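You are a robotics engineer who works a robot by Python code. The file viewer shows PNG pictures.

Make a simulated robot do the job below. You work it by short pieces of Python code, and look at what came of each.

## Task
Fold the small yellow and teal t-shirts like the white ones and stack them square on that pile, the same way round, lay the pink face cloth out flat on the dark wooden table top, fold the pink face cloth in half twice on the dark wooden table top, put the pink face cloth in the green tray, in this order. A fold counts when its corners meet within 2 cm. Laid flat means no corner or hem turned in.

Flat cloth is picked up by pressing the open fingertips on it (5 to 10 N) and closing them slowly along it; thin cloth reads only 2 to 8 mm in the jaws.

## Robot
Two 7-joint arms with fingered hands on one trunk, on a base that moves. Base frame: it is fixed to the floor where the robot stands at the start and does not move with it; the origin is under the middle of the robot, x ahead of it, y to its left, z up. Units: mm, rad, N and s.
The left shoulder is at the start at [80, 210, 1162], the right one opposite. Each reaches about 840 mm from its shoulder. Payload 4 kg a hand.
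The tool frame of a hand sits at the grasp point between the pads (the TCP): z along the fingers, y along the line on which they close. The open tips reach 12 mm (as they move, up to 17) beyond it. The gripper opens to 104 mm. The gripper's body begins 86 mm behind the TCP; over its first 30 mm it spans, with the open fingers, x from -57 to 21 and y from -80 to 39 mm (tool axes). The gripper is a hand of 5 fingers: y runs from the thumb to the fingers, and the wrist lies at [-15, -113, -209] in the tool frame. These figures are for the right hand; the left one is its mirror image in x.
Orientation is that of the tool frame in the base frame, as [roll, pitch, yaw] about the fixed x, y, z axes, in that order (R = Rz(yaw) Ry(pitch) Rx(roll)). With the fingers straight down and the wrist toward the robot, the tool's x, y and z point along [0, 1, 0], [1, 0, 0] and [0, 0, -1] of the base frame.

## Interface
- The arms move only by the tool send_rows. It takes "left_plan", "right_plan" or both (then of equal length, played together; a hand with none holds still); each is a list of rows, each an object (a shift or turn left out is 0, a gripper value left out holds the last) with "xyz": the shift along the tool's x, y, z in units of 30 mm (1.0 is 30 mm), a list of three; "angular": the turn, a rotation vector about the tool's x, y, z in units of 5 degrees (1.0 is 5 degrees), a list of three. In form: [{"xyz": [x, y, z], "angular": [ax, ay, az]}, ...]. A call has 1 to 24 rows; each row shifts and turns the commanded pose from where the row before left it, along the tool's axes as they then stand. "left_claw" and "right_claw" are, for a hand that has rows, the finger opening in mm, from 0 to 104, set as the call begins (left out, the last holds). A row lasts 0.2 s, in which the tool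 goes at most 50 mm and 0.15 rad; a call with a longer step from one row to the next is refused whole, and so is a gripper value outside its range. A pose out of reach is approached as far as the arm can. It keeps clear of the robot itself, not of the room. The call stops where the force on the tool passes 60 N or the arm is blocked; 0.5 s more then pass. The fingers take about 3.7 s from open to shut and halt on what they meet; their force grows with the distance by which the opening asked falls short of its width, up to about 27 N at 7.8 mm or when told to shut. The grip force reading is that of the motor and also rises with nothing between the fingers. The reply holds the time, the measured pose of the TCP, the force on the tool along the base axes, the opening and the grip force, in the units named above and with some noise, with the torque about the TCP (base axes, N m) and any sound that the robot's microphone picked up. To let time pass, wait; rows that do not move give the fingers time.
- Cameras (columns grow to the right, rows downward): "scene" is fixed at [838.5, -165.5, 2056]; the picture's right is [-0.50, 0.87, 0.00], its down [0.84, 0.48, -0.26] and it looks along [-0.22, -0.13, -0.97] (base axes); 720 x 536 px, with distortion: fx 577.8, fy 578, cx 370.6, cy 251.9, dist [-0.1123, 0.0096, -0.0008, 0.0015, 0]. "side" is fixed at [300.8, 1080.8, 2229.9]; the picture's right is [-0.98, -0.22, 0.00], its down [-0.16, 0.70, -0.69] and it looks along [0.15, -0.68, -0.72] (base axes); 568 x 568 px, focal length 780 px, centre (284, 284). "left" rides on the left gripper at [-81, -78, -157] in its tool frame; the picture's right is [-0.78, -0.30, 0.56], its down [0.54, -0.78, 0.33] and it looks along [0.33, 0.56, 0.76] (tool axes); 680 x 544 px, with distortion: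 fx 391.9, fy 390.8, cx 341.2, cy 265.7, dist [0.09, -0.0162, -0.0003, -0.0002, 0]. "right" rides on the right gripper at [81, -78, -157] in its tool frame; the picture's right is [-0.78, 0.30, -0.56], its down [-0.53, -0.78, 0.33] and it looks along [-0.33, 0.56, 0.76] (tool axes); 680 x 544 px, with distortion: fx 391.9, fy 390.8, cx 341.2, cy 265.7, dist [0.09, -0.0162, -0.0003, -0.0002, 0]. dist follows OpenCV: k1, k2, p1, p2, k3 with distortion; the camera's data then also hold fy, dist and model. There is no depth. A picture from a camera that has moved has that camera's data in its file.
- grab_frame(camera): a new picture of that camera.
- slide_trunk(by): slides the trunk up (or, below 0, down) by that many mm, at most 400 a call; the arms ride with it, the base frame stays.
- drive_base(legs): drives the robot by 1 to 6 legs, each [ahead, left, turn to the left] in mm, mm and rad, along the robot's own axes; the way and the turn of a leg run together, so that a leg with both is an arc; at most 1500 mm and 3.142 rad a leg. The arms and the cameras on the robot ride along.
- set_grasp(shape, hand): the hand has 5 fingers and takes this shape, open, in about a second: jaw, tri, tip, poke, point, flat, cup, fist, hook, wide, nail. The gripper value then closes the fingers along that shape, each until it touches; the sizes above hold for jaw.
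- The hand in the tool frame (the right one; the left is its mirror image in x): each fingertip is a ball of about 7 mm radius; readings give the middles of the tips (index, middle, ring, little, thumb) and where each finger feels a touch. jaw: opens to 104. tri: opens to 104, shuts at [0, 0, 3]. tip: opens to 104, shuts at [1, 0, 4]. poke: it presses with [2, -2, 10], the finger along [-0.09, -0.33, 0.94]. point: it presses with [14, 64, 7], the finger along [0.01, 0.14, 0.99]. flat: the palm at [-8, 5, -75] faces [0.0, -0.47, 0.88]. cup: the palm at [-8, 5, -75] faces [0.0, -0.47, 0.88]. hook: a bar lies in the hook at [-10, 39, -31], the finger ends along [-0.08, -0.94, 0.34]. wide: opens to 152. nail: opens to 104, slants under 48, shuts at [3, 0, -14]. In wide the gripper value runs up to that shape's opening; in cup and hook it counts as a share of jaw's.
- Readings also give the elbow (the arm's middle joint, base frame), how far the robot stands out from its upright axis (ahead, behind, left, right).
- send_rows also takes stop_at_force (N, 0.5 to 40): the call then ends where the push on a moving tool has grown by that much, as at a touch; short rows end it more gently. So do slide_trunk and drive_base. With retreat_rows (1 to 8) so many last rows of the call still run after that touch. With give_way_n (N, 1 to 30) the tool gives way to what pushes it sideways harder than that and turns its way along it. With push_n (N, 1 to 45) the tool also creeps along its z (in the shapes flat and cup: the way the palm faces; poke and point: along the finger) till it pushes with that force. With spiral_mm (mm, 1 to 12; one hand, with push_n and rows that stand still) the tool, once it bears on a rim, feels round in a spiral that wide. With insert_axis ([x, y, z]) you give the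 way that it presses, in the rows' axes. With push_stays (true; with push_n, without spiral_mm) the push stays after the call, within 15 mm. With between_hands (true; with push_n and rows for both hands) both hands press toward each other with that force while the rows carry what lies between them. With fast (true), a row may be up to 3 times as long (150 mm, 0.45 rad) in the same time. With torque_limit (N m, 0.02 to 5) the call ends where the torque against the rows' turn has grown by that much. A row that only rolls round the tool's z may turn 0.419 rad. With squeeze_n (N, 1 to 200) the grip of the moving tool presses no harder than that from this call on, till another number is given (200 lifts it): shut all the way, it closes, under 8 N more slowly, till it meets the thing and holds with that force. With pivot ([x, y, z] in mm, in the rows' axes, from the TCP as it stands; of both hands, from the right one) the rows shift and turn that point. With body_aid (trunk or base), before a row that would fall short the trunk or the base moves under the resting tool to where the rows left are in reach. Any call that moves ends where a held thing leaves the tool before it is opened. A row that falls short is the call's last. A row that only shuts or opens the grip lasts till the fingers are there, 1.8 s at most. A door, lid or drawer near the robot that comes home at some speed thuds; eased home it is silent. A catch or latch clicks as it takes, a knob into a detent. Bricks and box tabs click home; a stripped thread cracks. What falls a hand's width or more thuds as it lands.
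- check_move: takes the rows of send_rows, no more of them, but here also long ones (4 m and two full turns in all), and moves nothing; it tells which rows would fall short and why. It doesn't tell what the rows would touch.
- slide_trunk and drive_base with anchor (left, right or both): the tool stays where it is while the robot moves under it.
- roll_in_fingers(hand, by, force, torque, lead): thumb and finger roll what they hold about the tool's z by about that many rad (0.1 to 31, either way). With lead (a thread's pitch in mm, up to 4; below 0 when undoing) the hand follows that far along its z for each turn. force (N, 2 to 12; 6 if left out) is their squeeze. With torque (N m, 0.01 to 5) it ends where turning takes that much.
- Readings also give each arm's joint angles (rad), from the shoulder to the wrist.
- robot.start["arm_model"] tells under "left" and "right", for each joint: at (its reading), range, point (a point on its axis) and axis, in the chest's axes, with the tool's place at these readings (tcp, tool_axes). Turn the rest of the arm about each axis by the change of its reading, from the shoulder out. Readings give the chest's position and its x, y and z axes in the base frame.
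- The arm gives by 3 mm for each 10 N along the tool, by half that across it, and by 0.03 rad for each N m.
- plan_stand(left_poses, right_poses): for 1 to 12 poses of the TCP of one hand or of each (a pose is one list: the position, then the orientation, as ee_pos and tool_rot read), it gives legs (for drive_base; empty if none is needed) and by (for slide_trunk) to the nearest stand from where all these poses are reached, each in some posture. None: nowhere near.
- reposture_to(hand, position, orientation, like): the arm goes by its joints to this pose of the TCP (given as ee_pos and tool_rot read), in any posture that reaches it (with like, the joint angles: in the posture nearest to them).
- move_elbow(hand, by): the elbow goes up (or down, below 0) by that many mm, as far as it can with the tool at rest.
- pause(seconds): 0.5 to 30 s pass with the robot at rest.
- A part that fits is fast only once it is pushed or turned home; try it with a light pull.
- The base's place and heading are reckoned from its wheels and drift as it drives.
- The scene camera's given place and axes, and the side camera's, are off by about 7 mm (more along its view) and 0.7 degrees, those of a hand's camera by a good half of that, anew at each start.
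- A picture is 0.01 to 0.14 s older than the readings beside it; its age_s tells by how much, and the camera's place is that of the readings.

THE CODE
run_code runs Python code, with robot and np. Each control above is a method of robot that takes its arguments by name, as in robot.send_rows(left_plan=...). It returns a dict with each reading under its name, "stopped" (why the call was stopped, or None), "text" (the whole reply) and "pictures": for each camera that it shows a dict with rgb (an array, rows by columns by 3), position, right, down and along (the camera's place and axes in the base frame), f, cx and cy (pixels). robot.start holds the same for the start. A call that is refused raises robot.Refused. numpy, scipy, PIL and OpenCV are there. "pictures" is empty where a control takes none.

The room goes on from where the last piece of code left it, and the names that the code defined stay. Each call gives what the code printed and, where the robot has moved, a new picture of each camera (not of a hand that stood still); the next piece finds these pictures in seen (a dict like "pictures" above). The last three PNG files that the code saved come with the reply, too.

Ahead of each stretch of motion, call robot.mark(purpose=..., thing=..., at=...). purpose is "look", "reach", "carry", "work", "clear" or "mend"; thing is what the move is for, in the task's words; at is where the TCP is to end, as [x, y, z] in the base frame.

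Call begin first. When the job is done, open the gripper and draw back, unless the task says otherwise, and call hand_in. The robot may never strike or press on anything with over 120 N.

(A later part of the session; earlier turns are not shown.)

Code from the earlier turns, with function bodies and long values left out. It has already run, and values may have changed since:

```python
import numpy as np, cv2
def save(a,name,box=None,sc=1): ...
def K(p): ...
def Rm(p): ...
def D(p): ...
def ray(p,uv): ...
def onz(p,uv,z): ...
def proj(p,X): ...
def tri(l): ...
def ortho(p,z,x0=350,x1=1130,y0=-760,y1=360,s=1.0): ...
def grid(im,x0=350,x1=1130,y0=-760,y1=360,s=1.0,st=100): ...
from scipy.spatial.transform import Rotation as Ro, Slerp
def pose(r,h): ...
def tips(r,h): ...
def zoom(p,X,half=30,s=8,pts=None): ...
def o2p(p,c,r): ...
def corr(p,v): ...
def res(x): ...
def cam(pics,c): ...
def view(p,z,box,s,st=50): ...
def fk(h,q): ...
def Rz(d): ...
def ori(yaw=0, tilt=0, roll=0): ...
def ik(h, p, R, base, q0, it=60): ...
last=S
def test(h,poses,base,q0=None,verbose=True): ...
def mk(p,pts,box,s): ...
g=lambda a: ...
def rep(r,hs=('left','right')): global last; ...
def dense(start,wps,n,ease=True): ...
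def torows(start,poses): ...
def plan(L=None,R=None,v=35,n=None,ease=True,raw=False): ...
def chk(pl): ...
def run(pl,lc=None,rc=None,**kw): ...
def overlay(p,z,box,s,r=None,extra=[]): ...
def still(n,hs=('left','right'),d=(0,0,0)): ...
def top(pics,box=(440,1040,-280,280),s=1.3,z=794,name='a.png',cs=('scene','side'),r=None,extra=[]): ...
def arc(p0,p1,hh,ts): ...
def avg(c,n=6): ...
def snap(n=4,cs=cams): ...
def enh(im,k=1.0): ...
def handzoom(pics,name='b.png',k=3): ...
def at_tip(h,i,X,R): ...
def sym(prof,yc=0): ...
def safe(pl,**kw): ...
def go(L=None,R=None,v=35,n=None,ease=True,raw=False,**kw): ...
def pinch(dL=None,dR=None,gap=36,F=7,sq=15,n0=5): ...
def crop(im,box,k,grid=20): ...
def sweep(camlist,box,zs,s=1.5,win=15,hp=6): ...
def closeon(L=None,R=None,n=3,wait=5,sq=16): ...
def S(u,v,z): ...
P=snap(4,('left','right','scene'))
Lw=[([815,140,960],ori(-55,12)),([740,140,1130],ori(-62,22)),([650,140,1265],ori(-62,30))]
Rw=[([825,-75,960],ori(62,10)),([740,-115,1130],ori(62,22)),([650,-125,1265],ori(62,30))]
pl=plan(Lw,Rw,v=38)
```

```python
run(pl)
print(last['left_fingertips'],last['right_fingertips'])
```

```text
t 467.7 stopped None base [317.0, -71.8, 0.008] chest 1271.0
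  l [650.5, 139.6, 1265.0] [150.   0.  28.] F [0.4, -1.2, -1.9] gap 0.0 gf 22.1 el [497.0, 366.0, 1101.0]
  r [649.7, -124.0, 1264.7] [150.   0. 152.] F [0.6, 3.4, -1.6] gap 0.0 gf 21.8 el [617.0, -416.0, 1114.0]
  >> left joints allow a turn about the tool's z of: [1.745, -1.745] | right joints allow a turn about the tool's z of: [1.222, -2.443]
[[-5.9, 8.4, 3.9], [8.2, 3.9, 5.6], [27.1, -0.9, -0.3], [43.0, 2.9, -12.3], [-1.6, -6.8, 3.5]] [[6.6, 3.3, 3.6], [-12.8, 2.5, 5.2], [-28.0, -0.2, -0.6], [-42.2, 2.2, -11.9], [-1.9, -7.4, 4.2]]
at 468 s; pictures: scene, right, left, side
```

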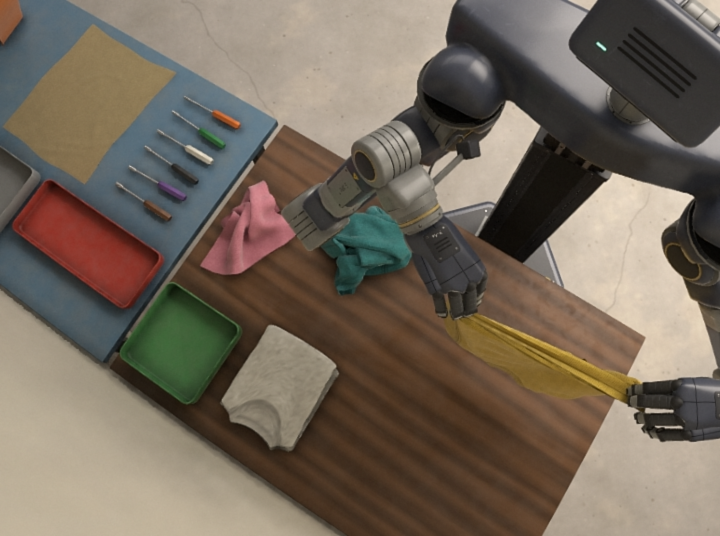

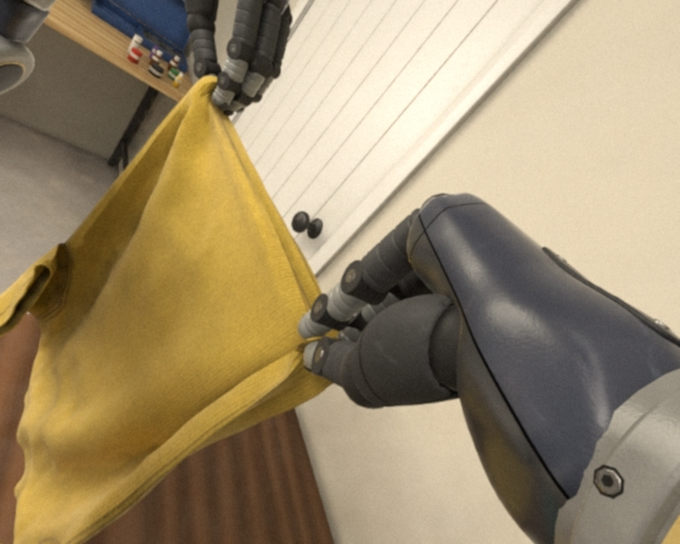

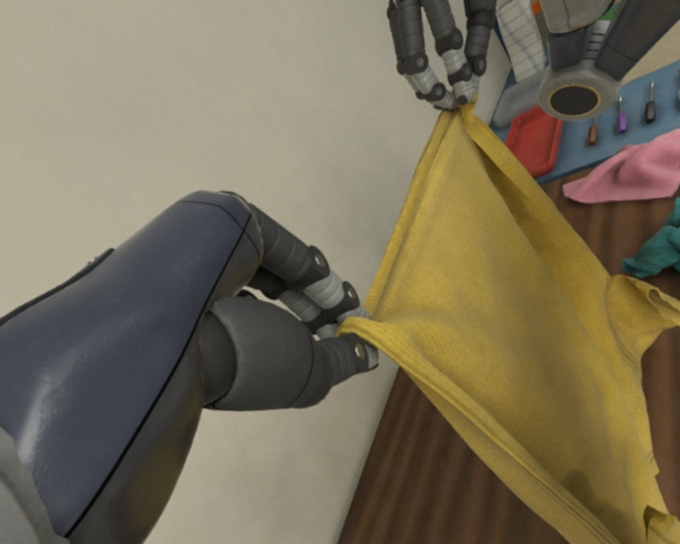

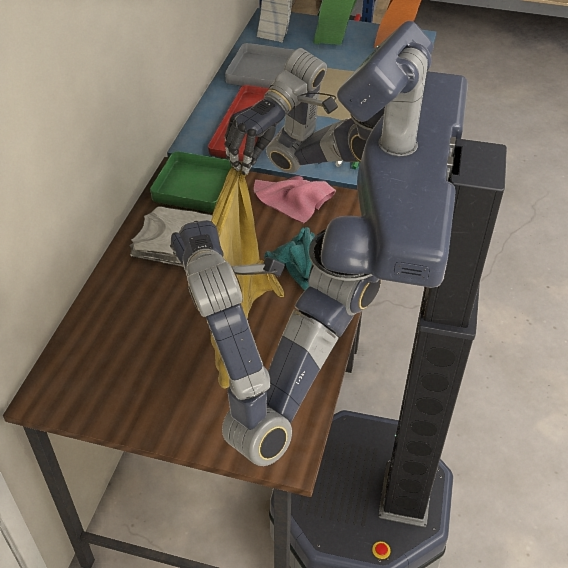

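```python
P=snap(6)
save(np.hstack([crop(P['left']['rgb'],(320,80,680,544),2),crop(P['right']['rgb'],(0,60,360,524),2)]),'a.png')
save(crop(P['scene']['rgb'],(430,290,660,420),6),'b.png')
save(crop(P['side']['rgb'],(170,140,320,410),3),'c.png')
```

```text
at 473 s; pictures: a.png, b.png, c.png
```

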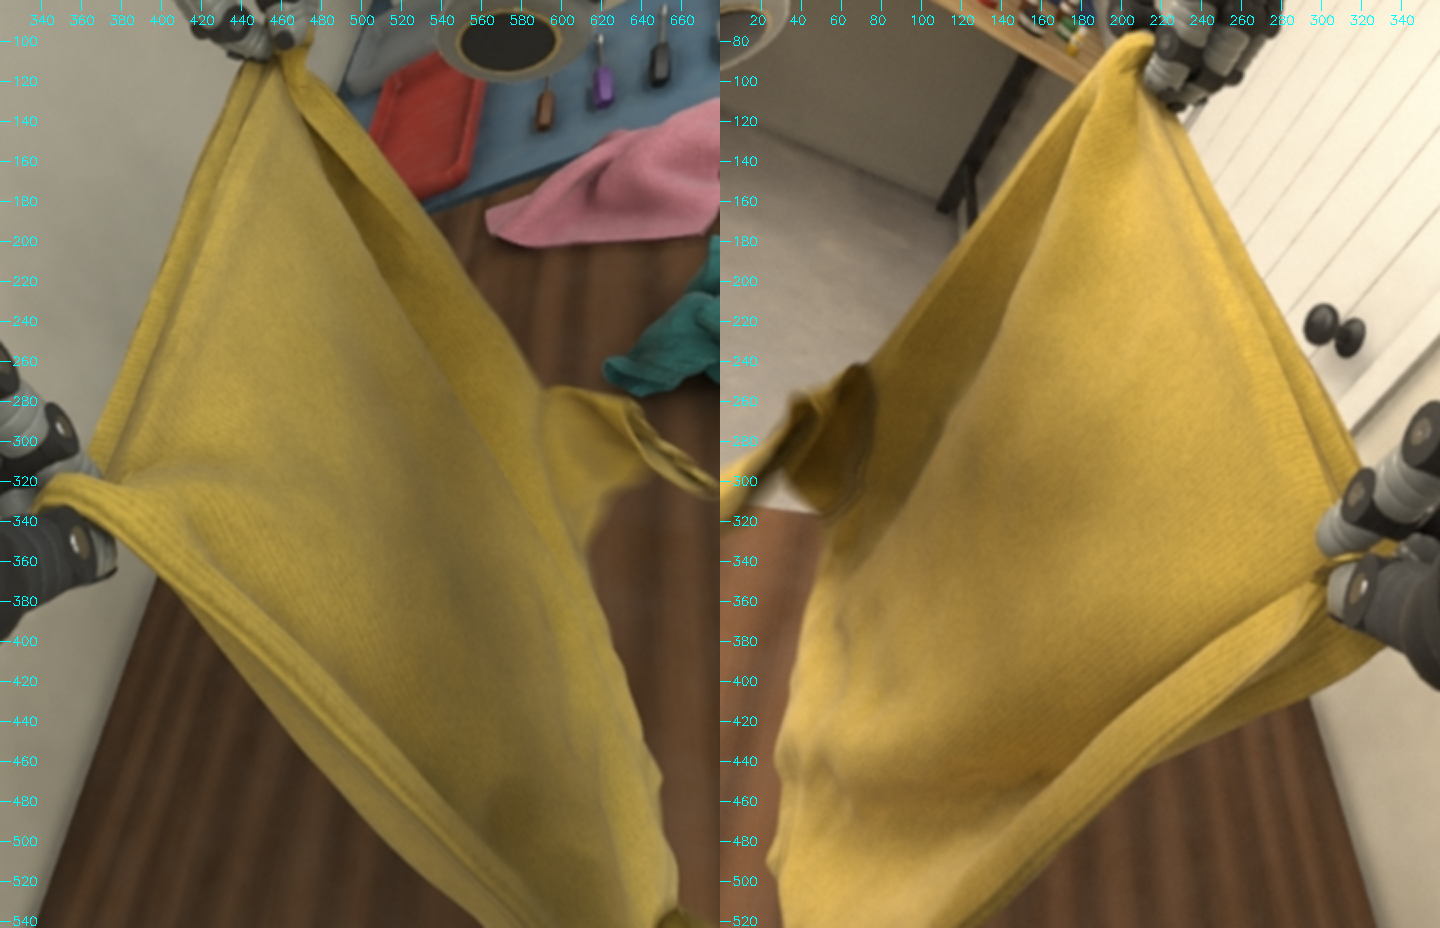

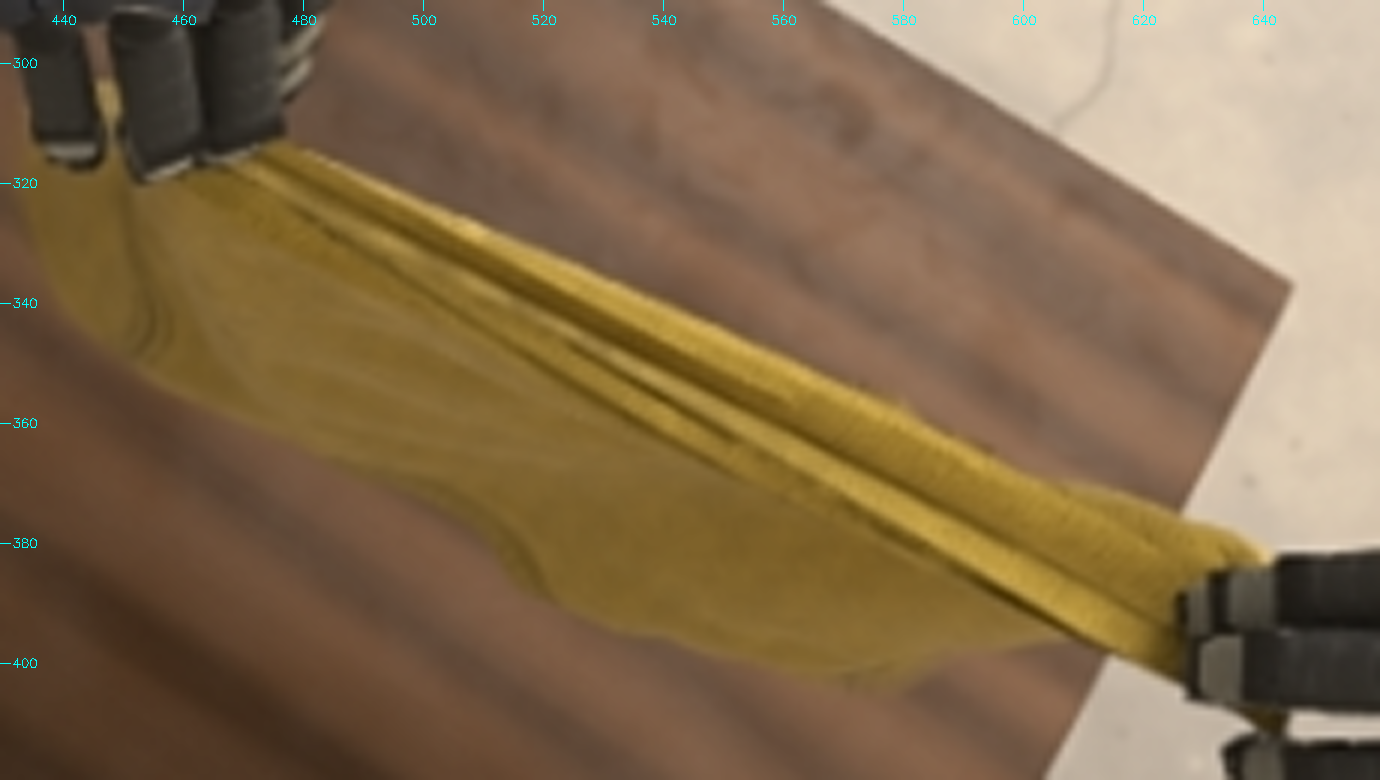

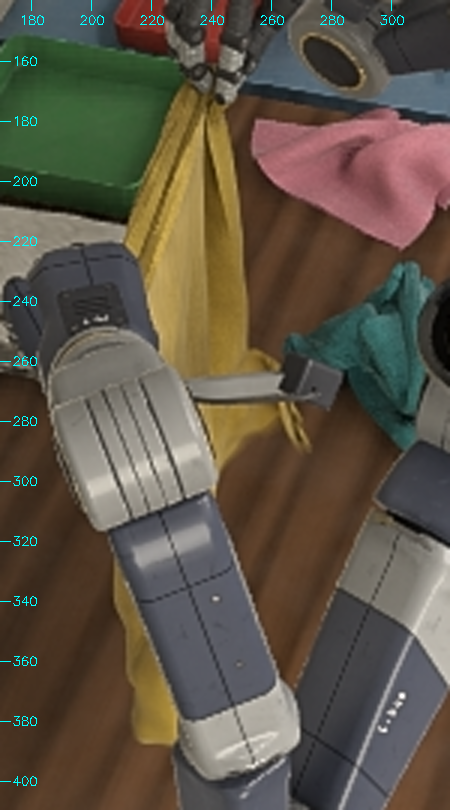

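```python
for x0 in (600,580,560):
    prof=[(x0+10,135,1262,62,30),(x0,136,1235,62,30),(x0+10,136,1200,62,28),(x0+130,136,1085,60,22)]
    L_,R_=sym(prof,yc=8); print(x0); chk(plan(L_,R_,v=30))
print(robot.plan_stand(left_poses=[[965,55,815,*Ro.from_matrix(ori(-55,10)).as_euler('xyz')]],right_poses=[[965,-40,815,*Ro.from_matrix(ori(55,10)).as_euler('xyz')]])['text'][:300])
```

```text
600
check 12 rows: every row is in reach
left fingertips at the last pose, as now bent (base frame): [[730.0, 133.0, 1084.0], [740.0, 143.0, 1081.0], [754.0, 158.0, 1085.0], [767.0, 168.0, 1097.0], [726.0, 147.0, 1079.0]]
right fingertips at the last pose, as now bent (base frame): [[726.0, -120.0, 1082.0], [743.0, -132.0, 1081.0], [754.0, -142.0, 1085.0], [765.0, -151.0, 1097.0], [729.0, -134.0, 1078.0]]
580
check 13 rows: right hand would fall short: row 5, 6, 7, 8 (row 5: the arm would meet the robot's body; short by 25.0 mm and 0.017 rad; another posture of the arm reaches the last pose; with body_aid the robot looks for a place from which the rows are in reach)
left fingertips at the last pose, as now bent (base frame): [[710.0, 133.0, 1084.0], [720.0, 142.0, 1081.0], [733.0, 158.0, 1085.0], [746.0, 167.0, 1097.0], [706.0, 147.0, 1079.0]]
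right fingertips at the last pose, as now bent (base frame): [[706.0, -120.0, 1083.0], [723.0, -132.0, 1081.0], [734.0, -142.0, 1085.0], [745.0, -151.0, 1097.0], [709.0, -1
560
check 14 rows: right hand would fall short: row 5, 6, 7, 8, 9, 10 (row 5: the arm would meet the robot's body; short by 14.0 mm and 0.0 rad; another posture of the arm reaches the last pose; with body_aid the robot looks for a place from which the rows are in reach)
left fingertips at the last pose, as now bent (base frame): [[690.0, 133.0, 1084.0], [701.0, 143.0, 1081.0], [714.0, 158.0, 1084.0], [727.0, 168.0, 1097.0], [686.0, 147.0, 1079.0]]
right fingertips at the last pose, as now bent (base frame): [[686.0, -120.0, 1083.0], [703.0, -132.0, 1081.0], [715.0, -142.0, 1085.0], [725.0, -151.0, 1097.0], [689.
legs: [[75.0, 0.0, 0.0]]
by: -100.0
at 473 s; pictures: scene, side
```

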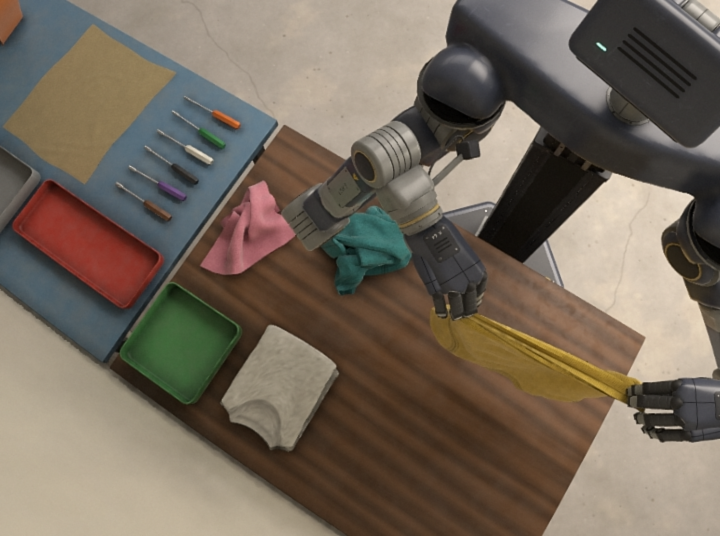

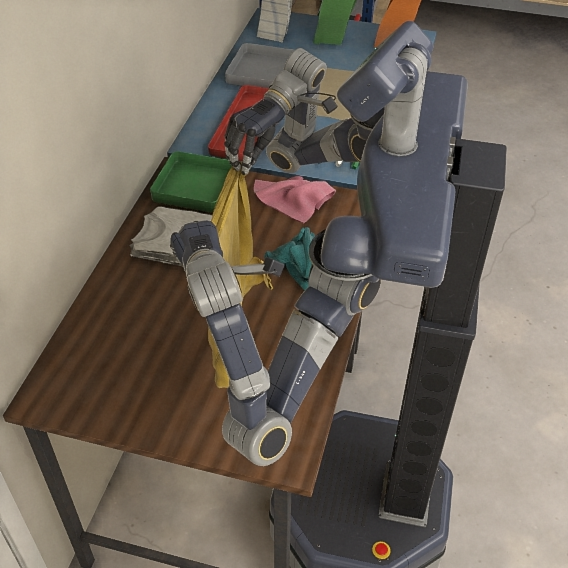

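```python
robot.mark(purpose='mend',thing='yellow t-shirt, lay it out back up',at=[700,144,1085])
rep(robot.drive_base(legs=[[-65,0,0]]))
P=snap(3)
save(np.hstack([P['left']['rgb'],P['right']['rgb']]),'a.png')
save(np.hstack([crop(P['scene']['rgb'],(420,250,680,430),3),crop(P['side']['rgb'],(170,140,350,410),2)]),'b.png')
```

```text
t 475.0 stopped None base [250.2, -71.5, 0.007] chest 1271.1
  l [584.2, 139.7, 1265.2] [150.   0.  28.] F [-1.5, -1.9, -0.6] gap 0.0 gf 22.0 el [432.0, 366.0, 1101.0]
  r [583.4, -124.0, 1265.2] [150.   0. 152.] F [-0.5, 2.9, -2.2] gap 0.0 gf 21.6 el [551.0, -416.0, 1113.0]
at 477 s; pictures: scene, right, left, side, a.png, b.png
```

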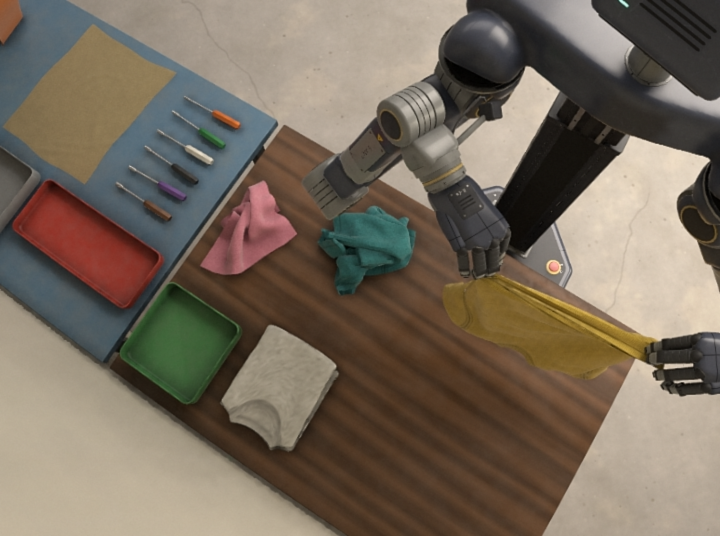

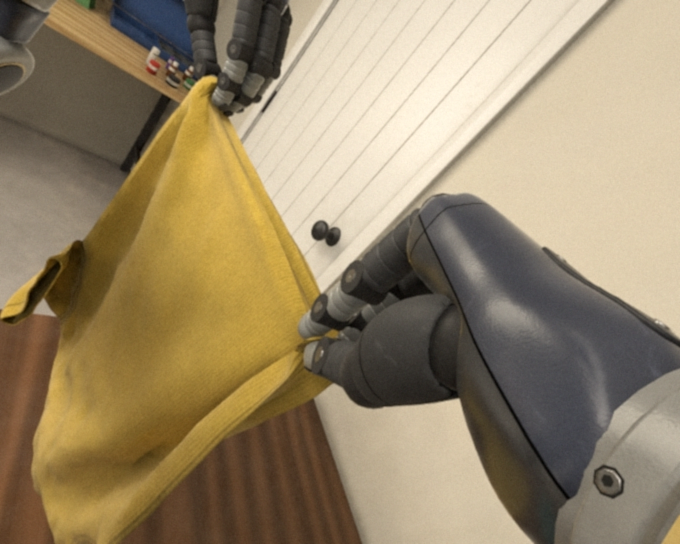

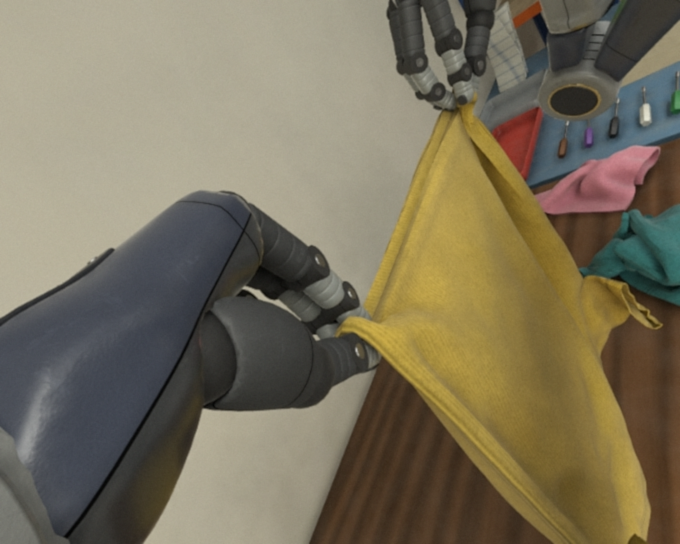

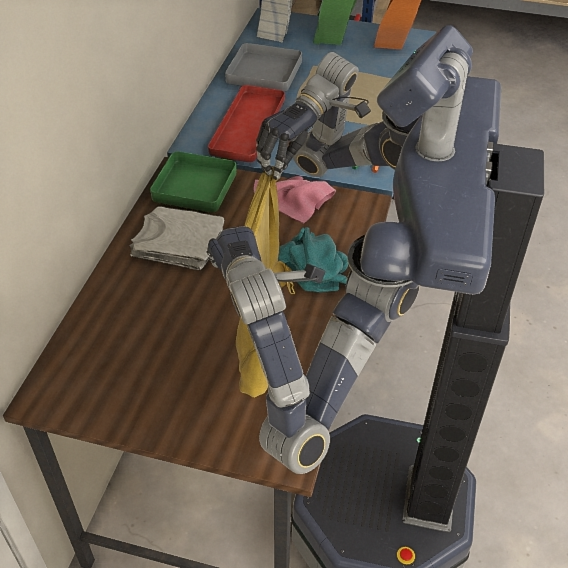

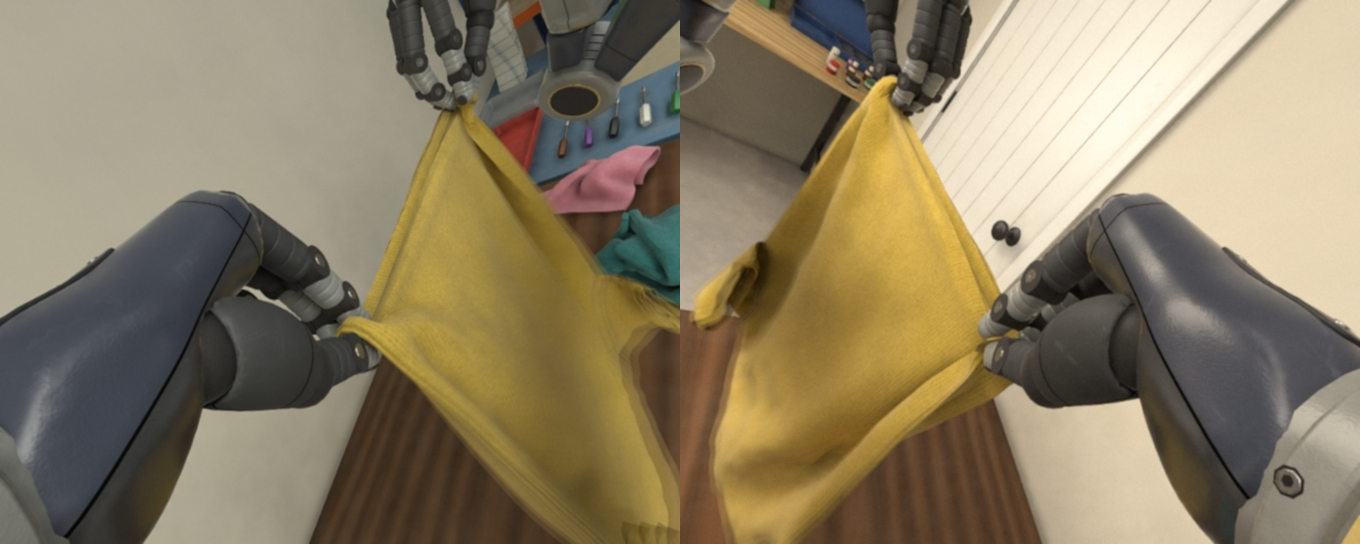

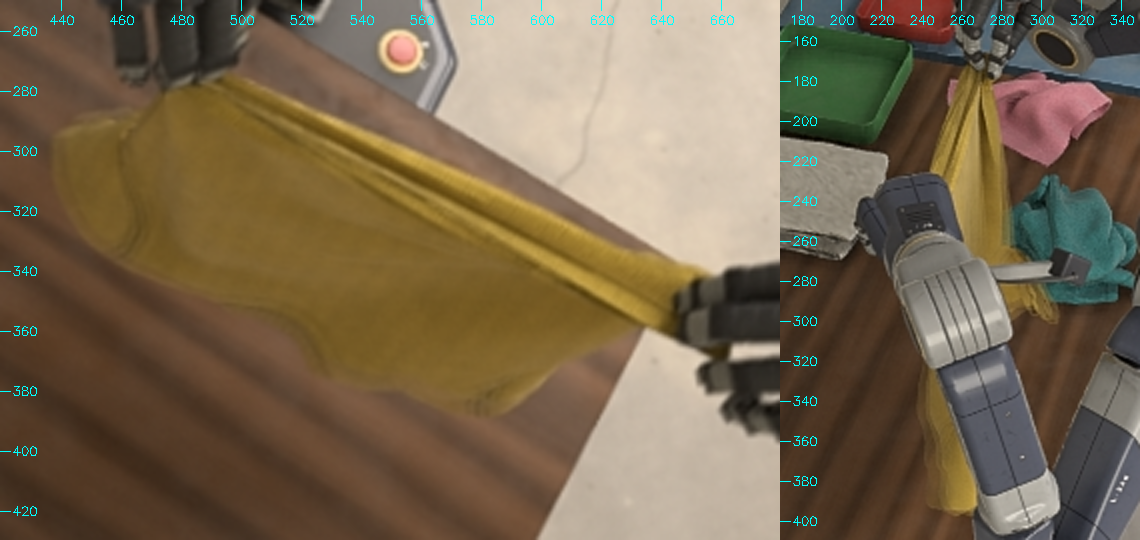

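```python
prof=[(555,134,1255,62,30),(552,135,1238,62,30),(580,136,1200,62,28),(640,137,1145,61,25),(740,137,1055,58,20)]
L_,R_=sym(prof,yc=8)
go(L_,R_,v=22)
P=snap(3)
top(P,box=(440,1000,-290,290),s=1.3,z=796,r=last)
print(last['left_fingertips'],last['right_fingertips'])
```

```text
t 483.5 stopped None base [250.5, -71.6, 0.007] chest 1271.1
  l [740.9, 143.6, 1054.1] [160.   0.  32.] F [-1.5, -2.7, 0.6] gap 0.0 gf 22.4 el [416.0, 303.0, 1034.1]
  r [740.8, -127.7, 1053.9] [160.  -0. 149.] F [-1.0, 4.3, -0.6] gap 0.0 gf 22.4 el [451.0, -369.0, 1009.0]
  >> left joints allow a turn about the tool's z of: [2.618, -1.92] | right joints allow a turn about the tool's z of: [1.745, -2.967]
[[-5.9, 8.4, 3.9], [8.2, 3.9, 5.6], [27.1, -0.9, -0.3], [43.0, 2.9, -12.3], [-2.2, -6.4, 3.8]] [[6.6, 3.3, 3.6], [-12.9, 2.2, 4.4], [-28.0, -0.2, -0.6], [-42.2, 2.2, -11.9], [-2.3, -7.4, 2.9]]
at 484 s; pictures: scene, right, left, side, a.png
```

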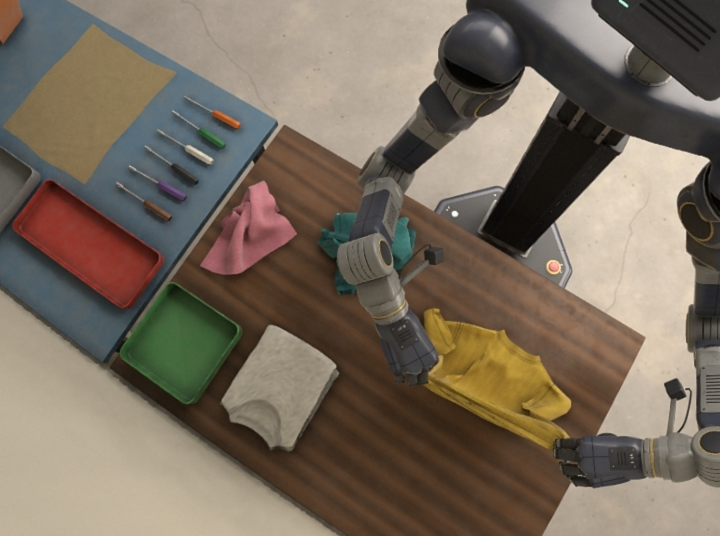

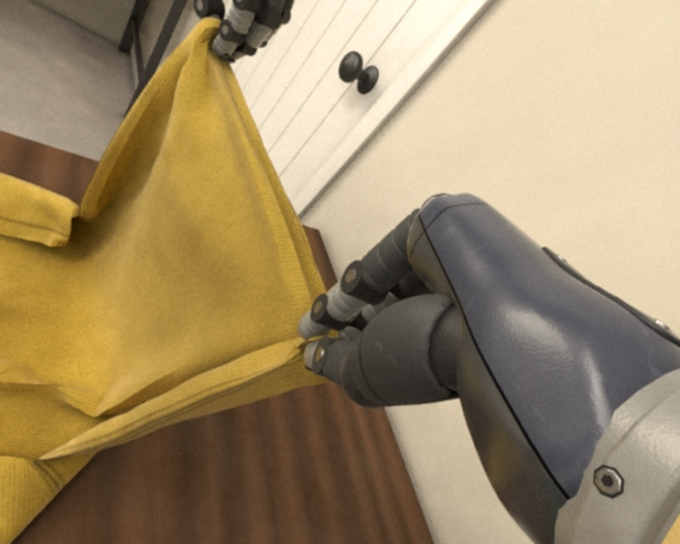

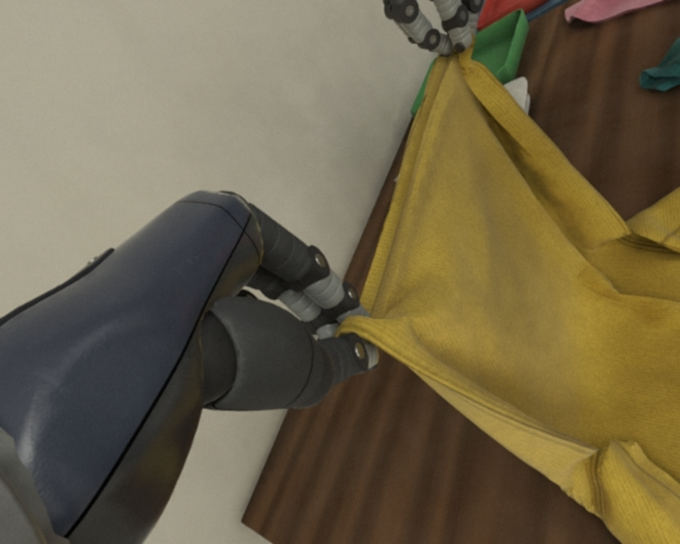

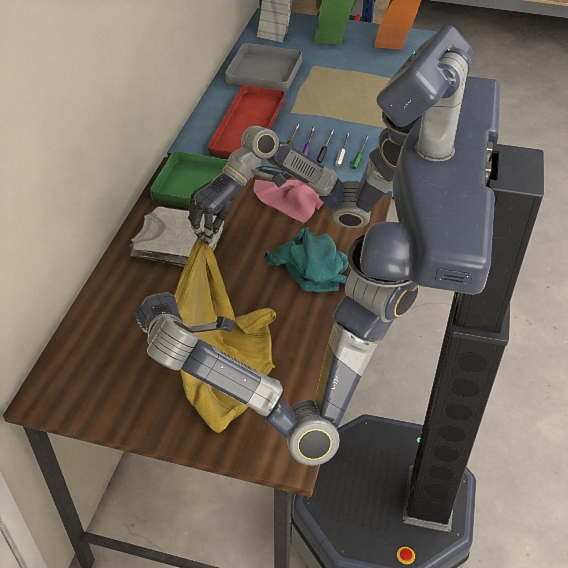

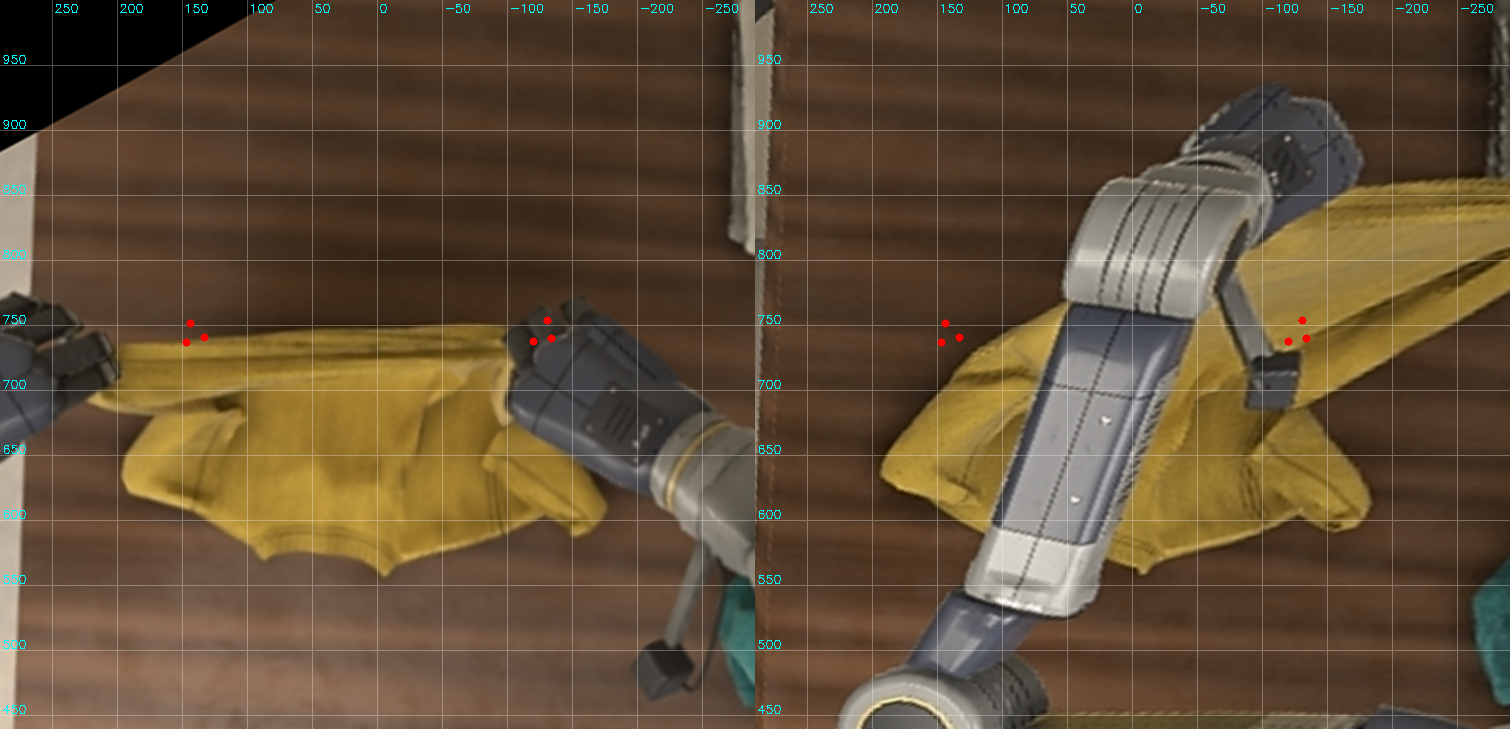

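```python
rep(robot.drive_base(legs=[[87,0,0]],anchor='both'))
prof=[(820,137,985,56,16),(900,137,905,54,13),(965,137,840,52,10),(982,137,818,52,10)]
L_,R_=sym(prof,yc=15); pl=plan(L_,R_,v=25); chk(pl)
prof2=prof+[(982,100,860,52,10),(982,56,815,52,10)]
L_,R_=sym(prof2,yc=15); chk(plan(L_,R_,v=40))
```

```text
t 486.1 stopped None base [334.8, -71.9, 0.008] chest 1271.1
  l [740.4, 142.9, 1054.2] [160.   0.  32.] F [1.0, -2.5, -1.6] gap 0.0 gf 21.9 el [444.0, 270.0, 1002.0]
  r [740.3, -128.0, 1054.6] [160.  -0. 148.] F [-0.4, 4.8, -0.3] gap 0.0 gf 22.2 el [472.0, -341.0, 981.0]
check 18 rows: every row is in reach
left fingertips at the last pose, as now bent (base frame): [[982.0, 142.0, 815.0], [991.0, 153.0, 813.0], [1002.0, 170.0, 818.0], [1015.0, 179.0, 830.0], [977.0, 155.0, 813.0]]
right fingertips at the last pose, as now bent (base frame): [[978.0, -114.0, 815.0], [994.0, -127.0, 813.0], [1004.0, -139.0, 818.0], [1015.0, -148.0, 830.0], [979.0, -129.0, 814.0]]
check 16 rows: every row is in reach
left fingertips at the last pose, as now bent (base frame): [[982.0, 61.0, 812.0], [991.0, 72.0, 810.0], [1002.0, 89.0, 815.0], [1016.0, 98.0, 827.0], [977.0, 74.0, 810.0]]
right fingertips at the last pose, as now bent (base frame): [[978.0, -34.0, 812.0], [994.0, -46.0, 810.0], [1004.0, -58.0, 815.0], [1015.0, -67.0, 827.0], [979.0, -48.0, 811.0]]
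at 486 s; pictures: scene, side
```

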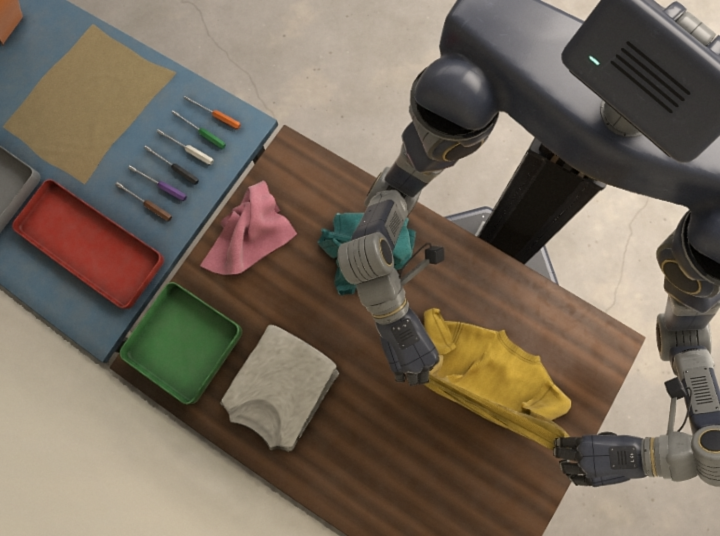

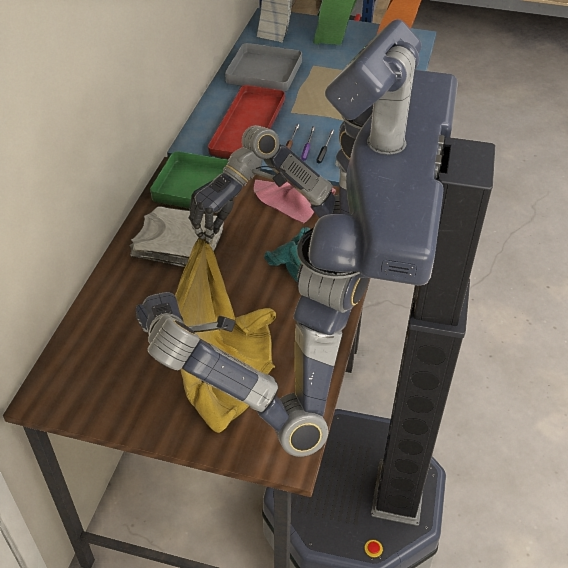

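```python
robot.mark(purpose='mend',thing='yellow t-shirt, lay it out back up',at=[980,155,820])
prof=[(820,137,980,56,16),(900,137,903,54,13),(962,137,842,52,10),(980,137,820,52,10)]
L_,R_=sym(prof,yc=18)
go(L_,R_,v=25)
P=snap(4)
top(P,box=(500,1060,-270,290),s=1.4,z=798,r=last)
print(last['left_fingertips'],last['right_fingertips'])
```

```text
t 490.8 stopped None base [334.5, -71.9, 0.008] chest 1270.6
  l [978.5, 153.2, 818.2] [170.   0.  38.] F [-1.6, -4.9, 0.9] gap 0.0 gf 21.8 el [604.0, 255.0, 1065.0]
  r [978.0, -117.3, 819.4] [170.  -0. 142.] F [1.0, 4.7, -0.4] gap 0.0 gf 22.0 el [609.0, -327.0, 1042.0]
  >> left joints allow a turn about the tool's z of: [0.175, -2.618] | right joints allow a turn about the tool's z of: [2.269, -0.524]
[[-5.9, 8.4, 3.9], [8.1, 4.9, 6.2], [27.1, -0.9, -0.3], [43.0, 2.9, -12.3], [-2.2, -6.4, 3.8]] [[6.6, 2.4, 3.7], [-13.9, 2.6, 5.1], [-28.0, -0.2, -0.6], [-42.2, 2.2, -11.9], [-2.0, -6.6, 3.0]]
at 491 s; pictures: scene, right, left, side, a.png
```

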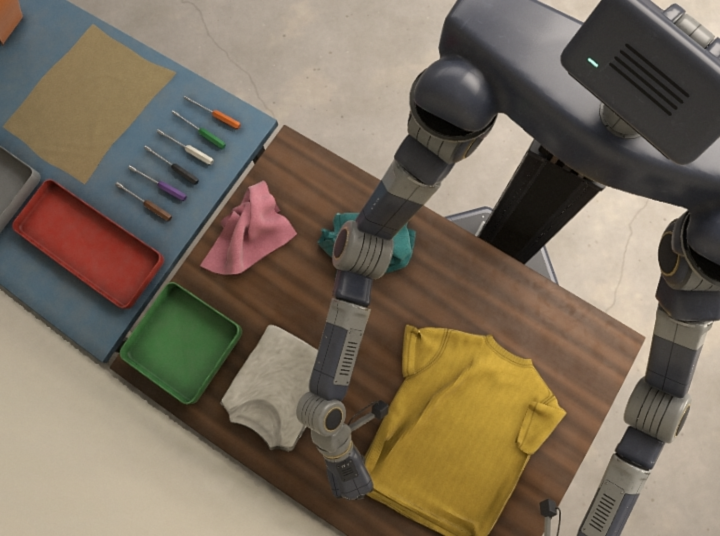

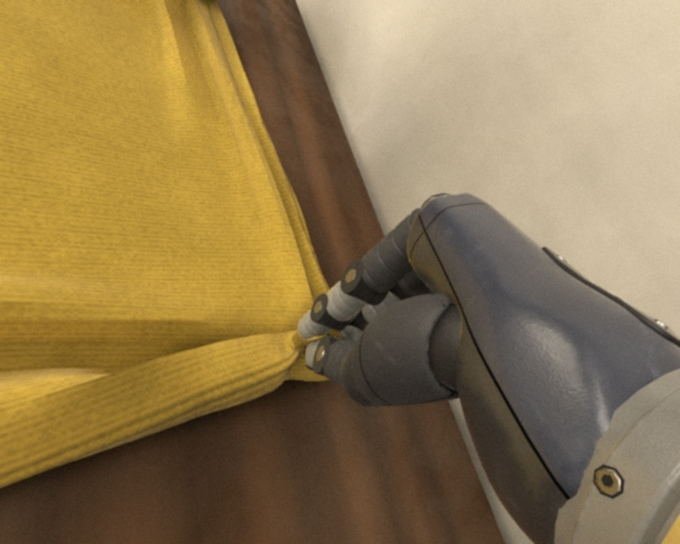

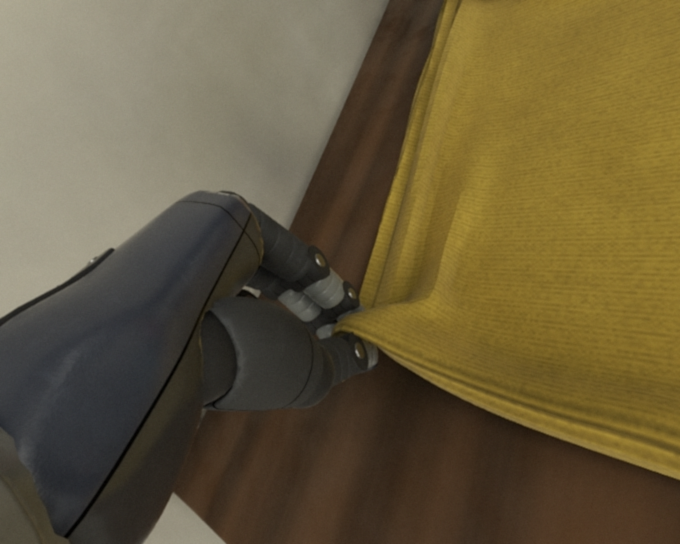

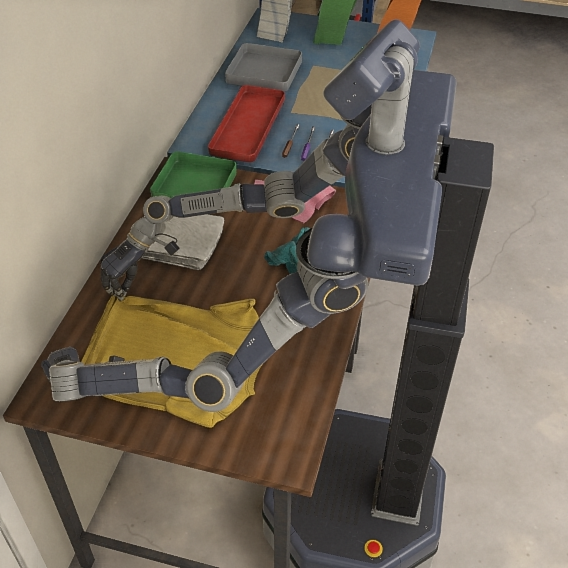

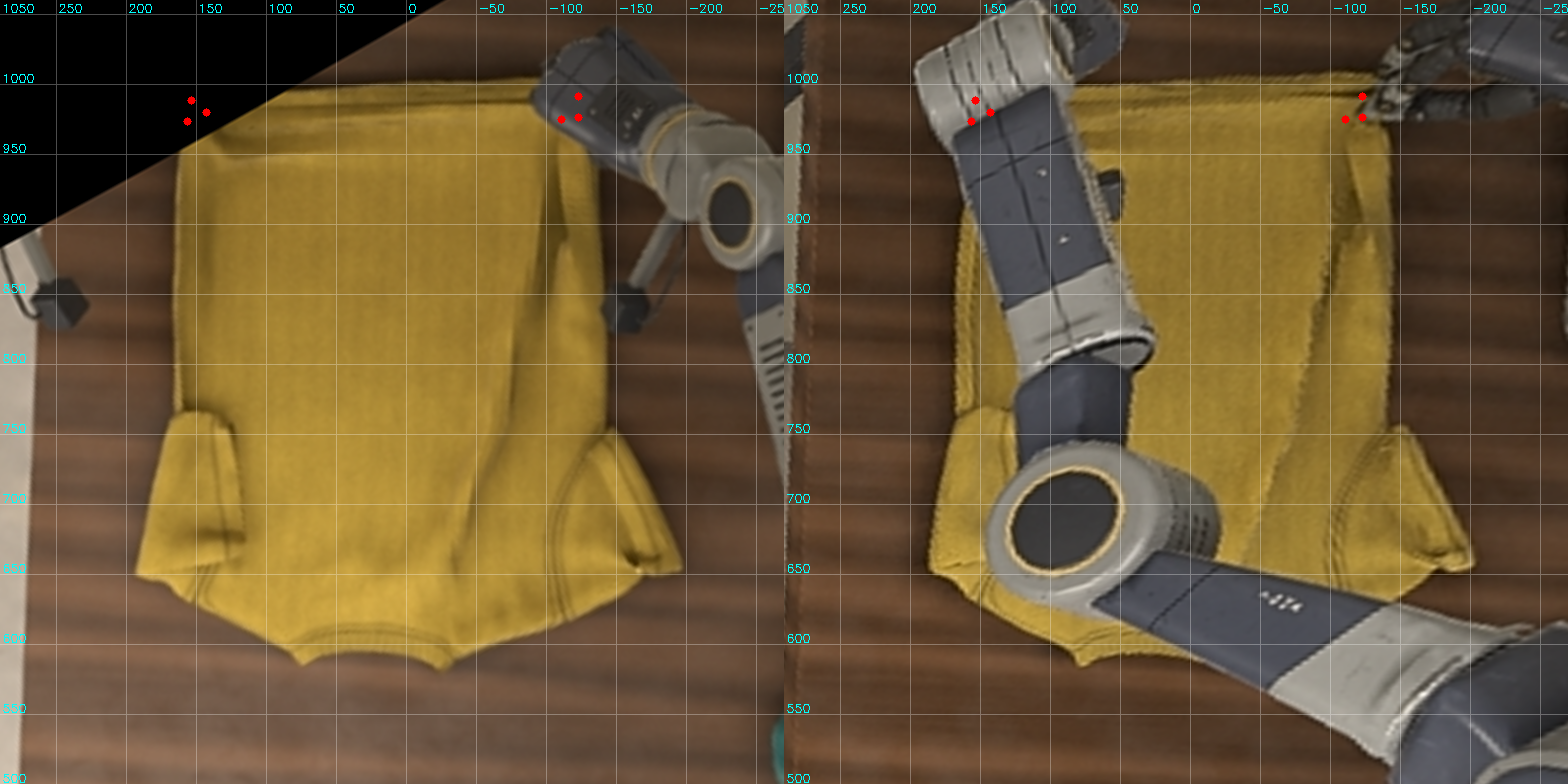

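```python
robot.mark(purpose='work',thing='yellow t-shirt, fold the sides in at the hem',at=[980,66,814])
prof=[(979,124,843,52,10),(979,95,858,50,10),(979,64,845,48,10),(979,48,815,46,10)]
L_,R_=sym(prof,yc=18); pl=plan(L_,R_,v=18); c=chk(pl)
if 'every row' in c['text']:
    run(pl)
    P=snap(4)
    top(P,box=(560,1060,-230,270),s=1.5,z=800,r=last)
```

```text
check 10 rows: every row is in reach
left fingertips at the last pose, as now bent (base frame): [[982.0, 58.0, 814.0], [991.0, 69.0, 812.0], [999.0, 88.0, 817.0], [1011.0, 98.0, 829.0], [976.0, 70.0, 812.0]]
right fingertips at the last pose, as now bent (base frame): [[978.0, -24.0, 812.0], [994.0, -38.0, 811.0], [1001.0, -51.0, 816.0], [1011.0, -61.0, 828.0], [978.0, -37.0, 811.0]]
t 493.4 stopped None base [334.5, -71.9, 0.008] chest 1271.7
  l [980.4, 67.9, 817.0] [170.  -0.  44.] F [-0.3, 0.6, 0.7] gap 0.0 gf 21.8 el [590.0, 233.0, 1044.0]
  r [981.0, -32.0, 815.1] [170.   0. 136.] F [0.2, 2.0, 0.5] gap 0.0 gf 21.5 el [622.0, -289.0, 1050.0]
  >> left joints allow a turn about the tool's z of: [0.524, -2.443] | right joints allow a turn about the tool's z of: [1.571, -0.524]
at 494 s; pictures: scene, right, left, side, a.png
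```

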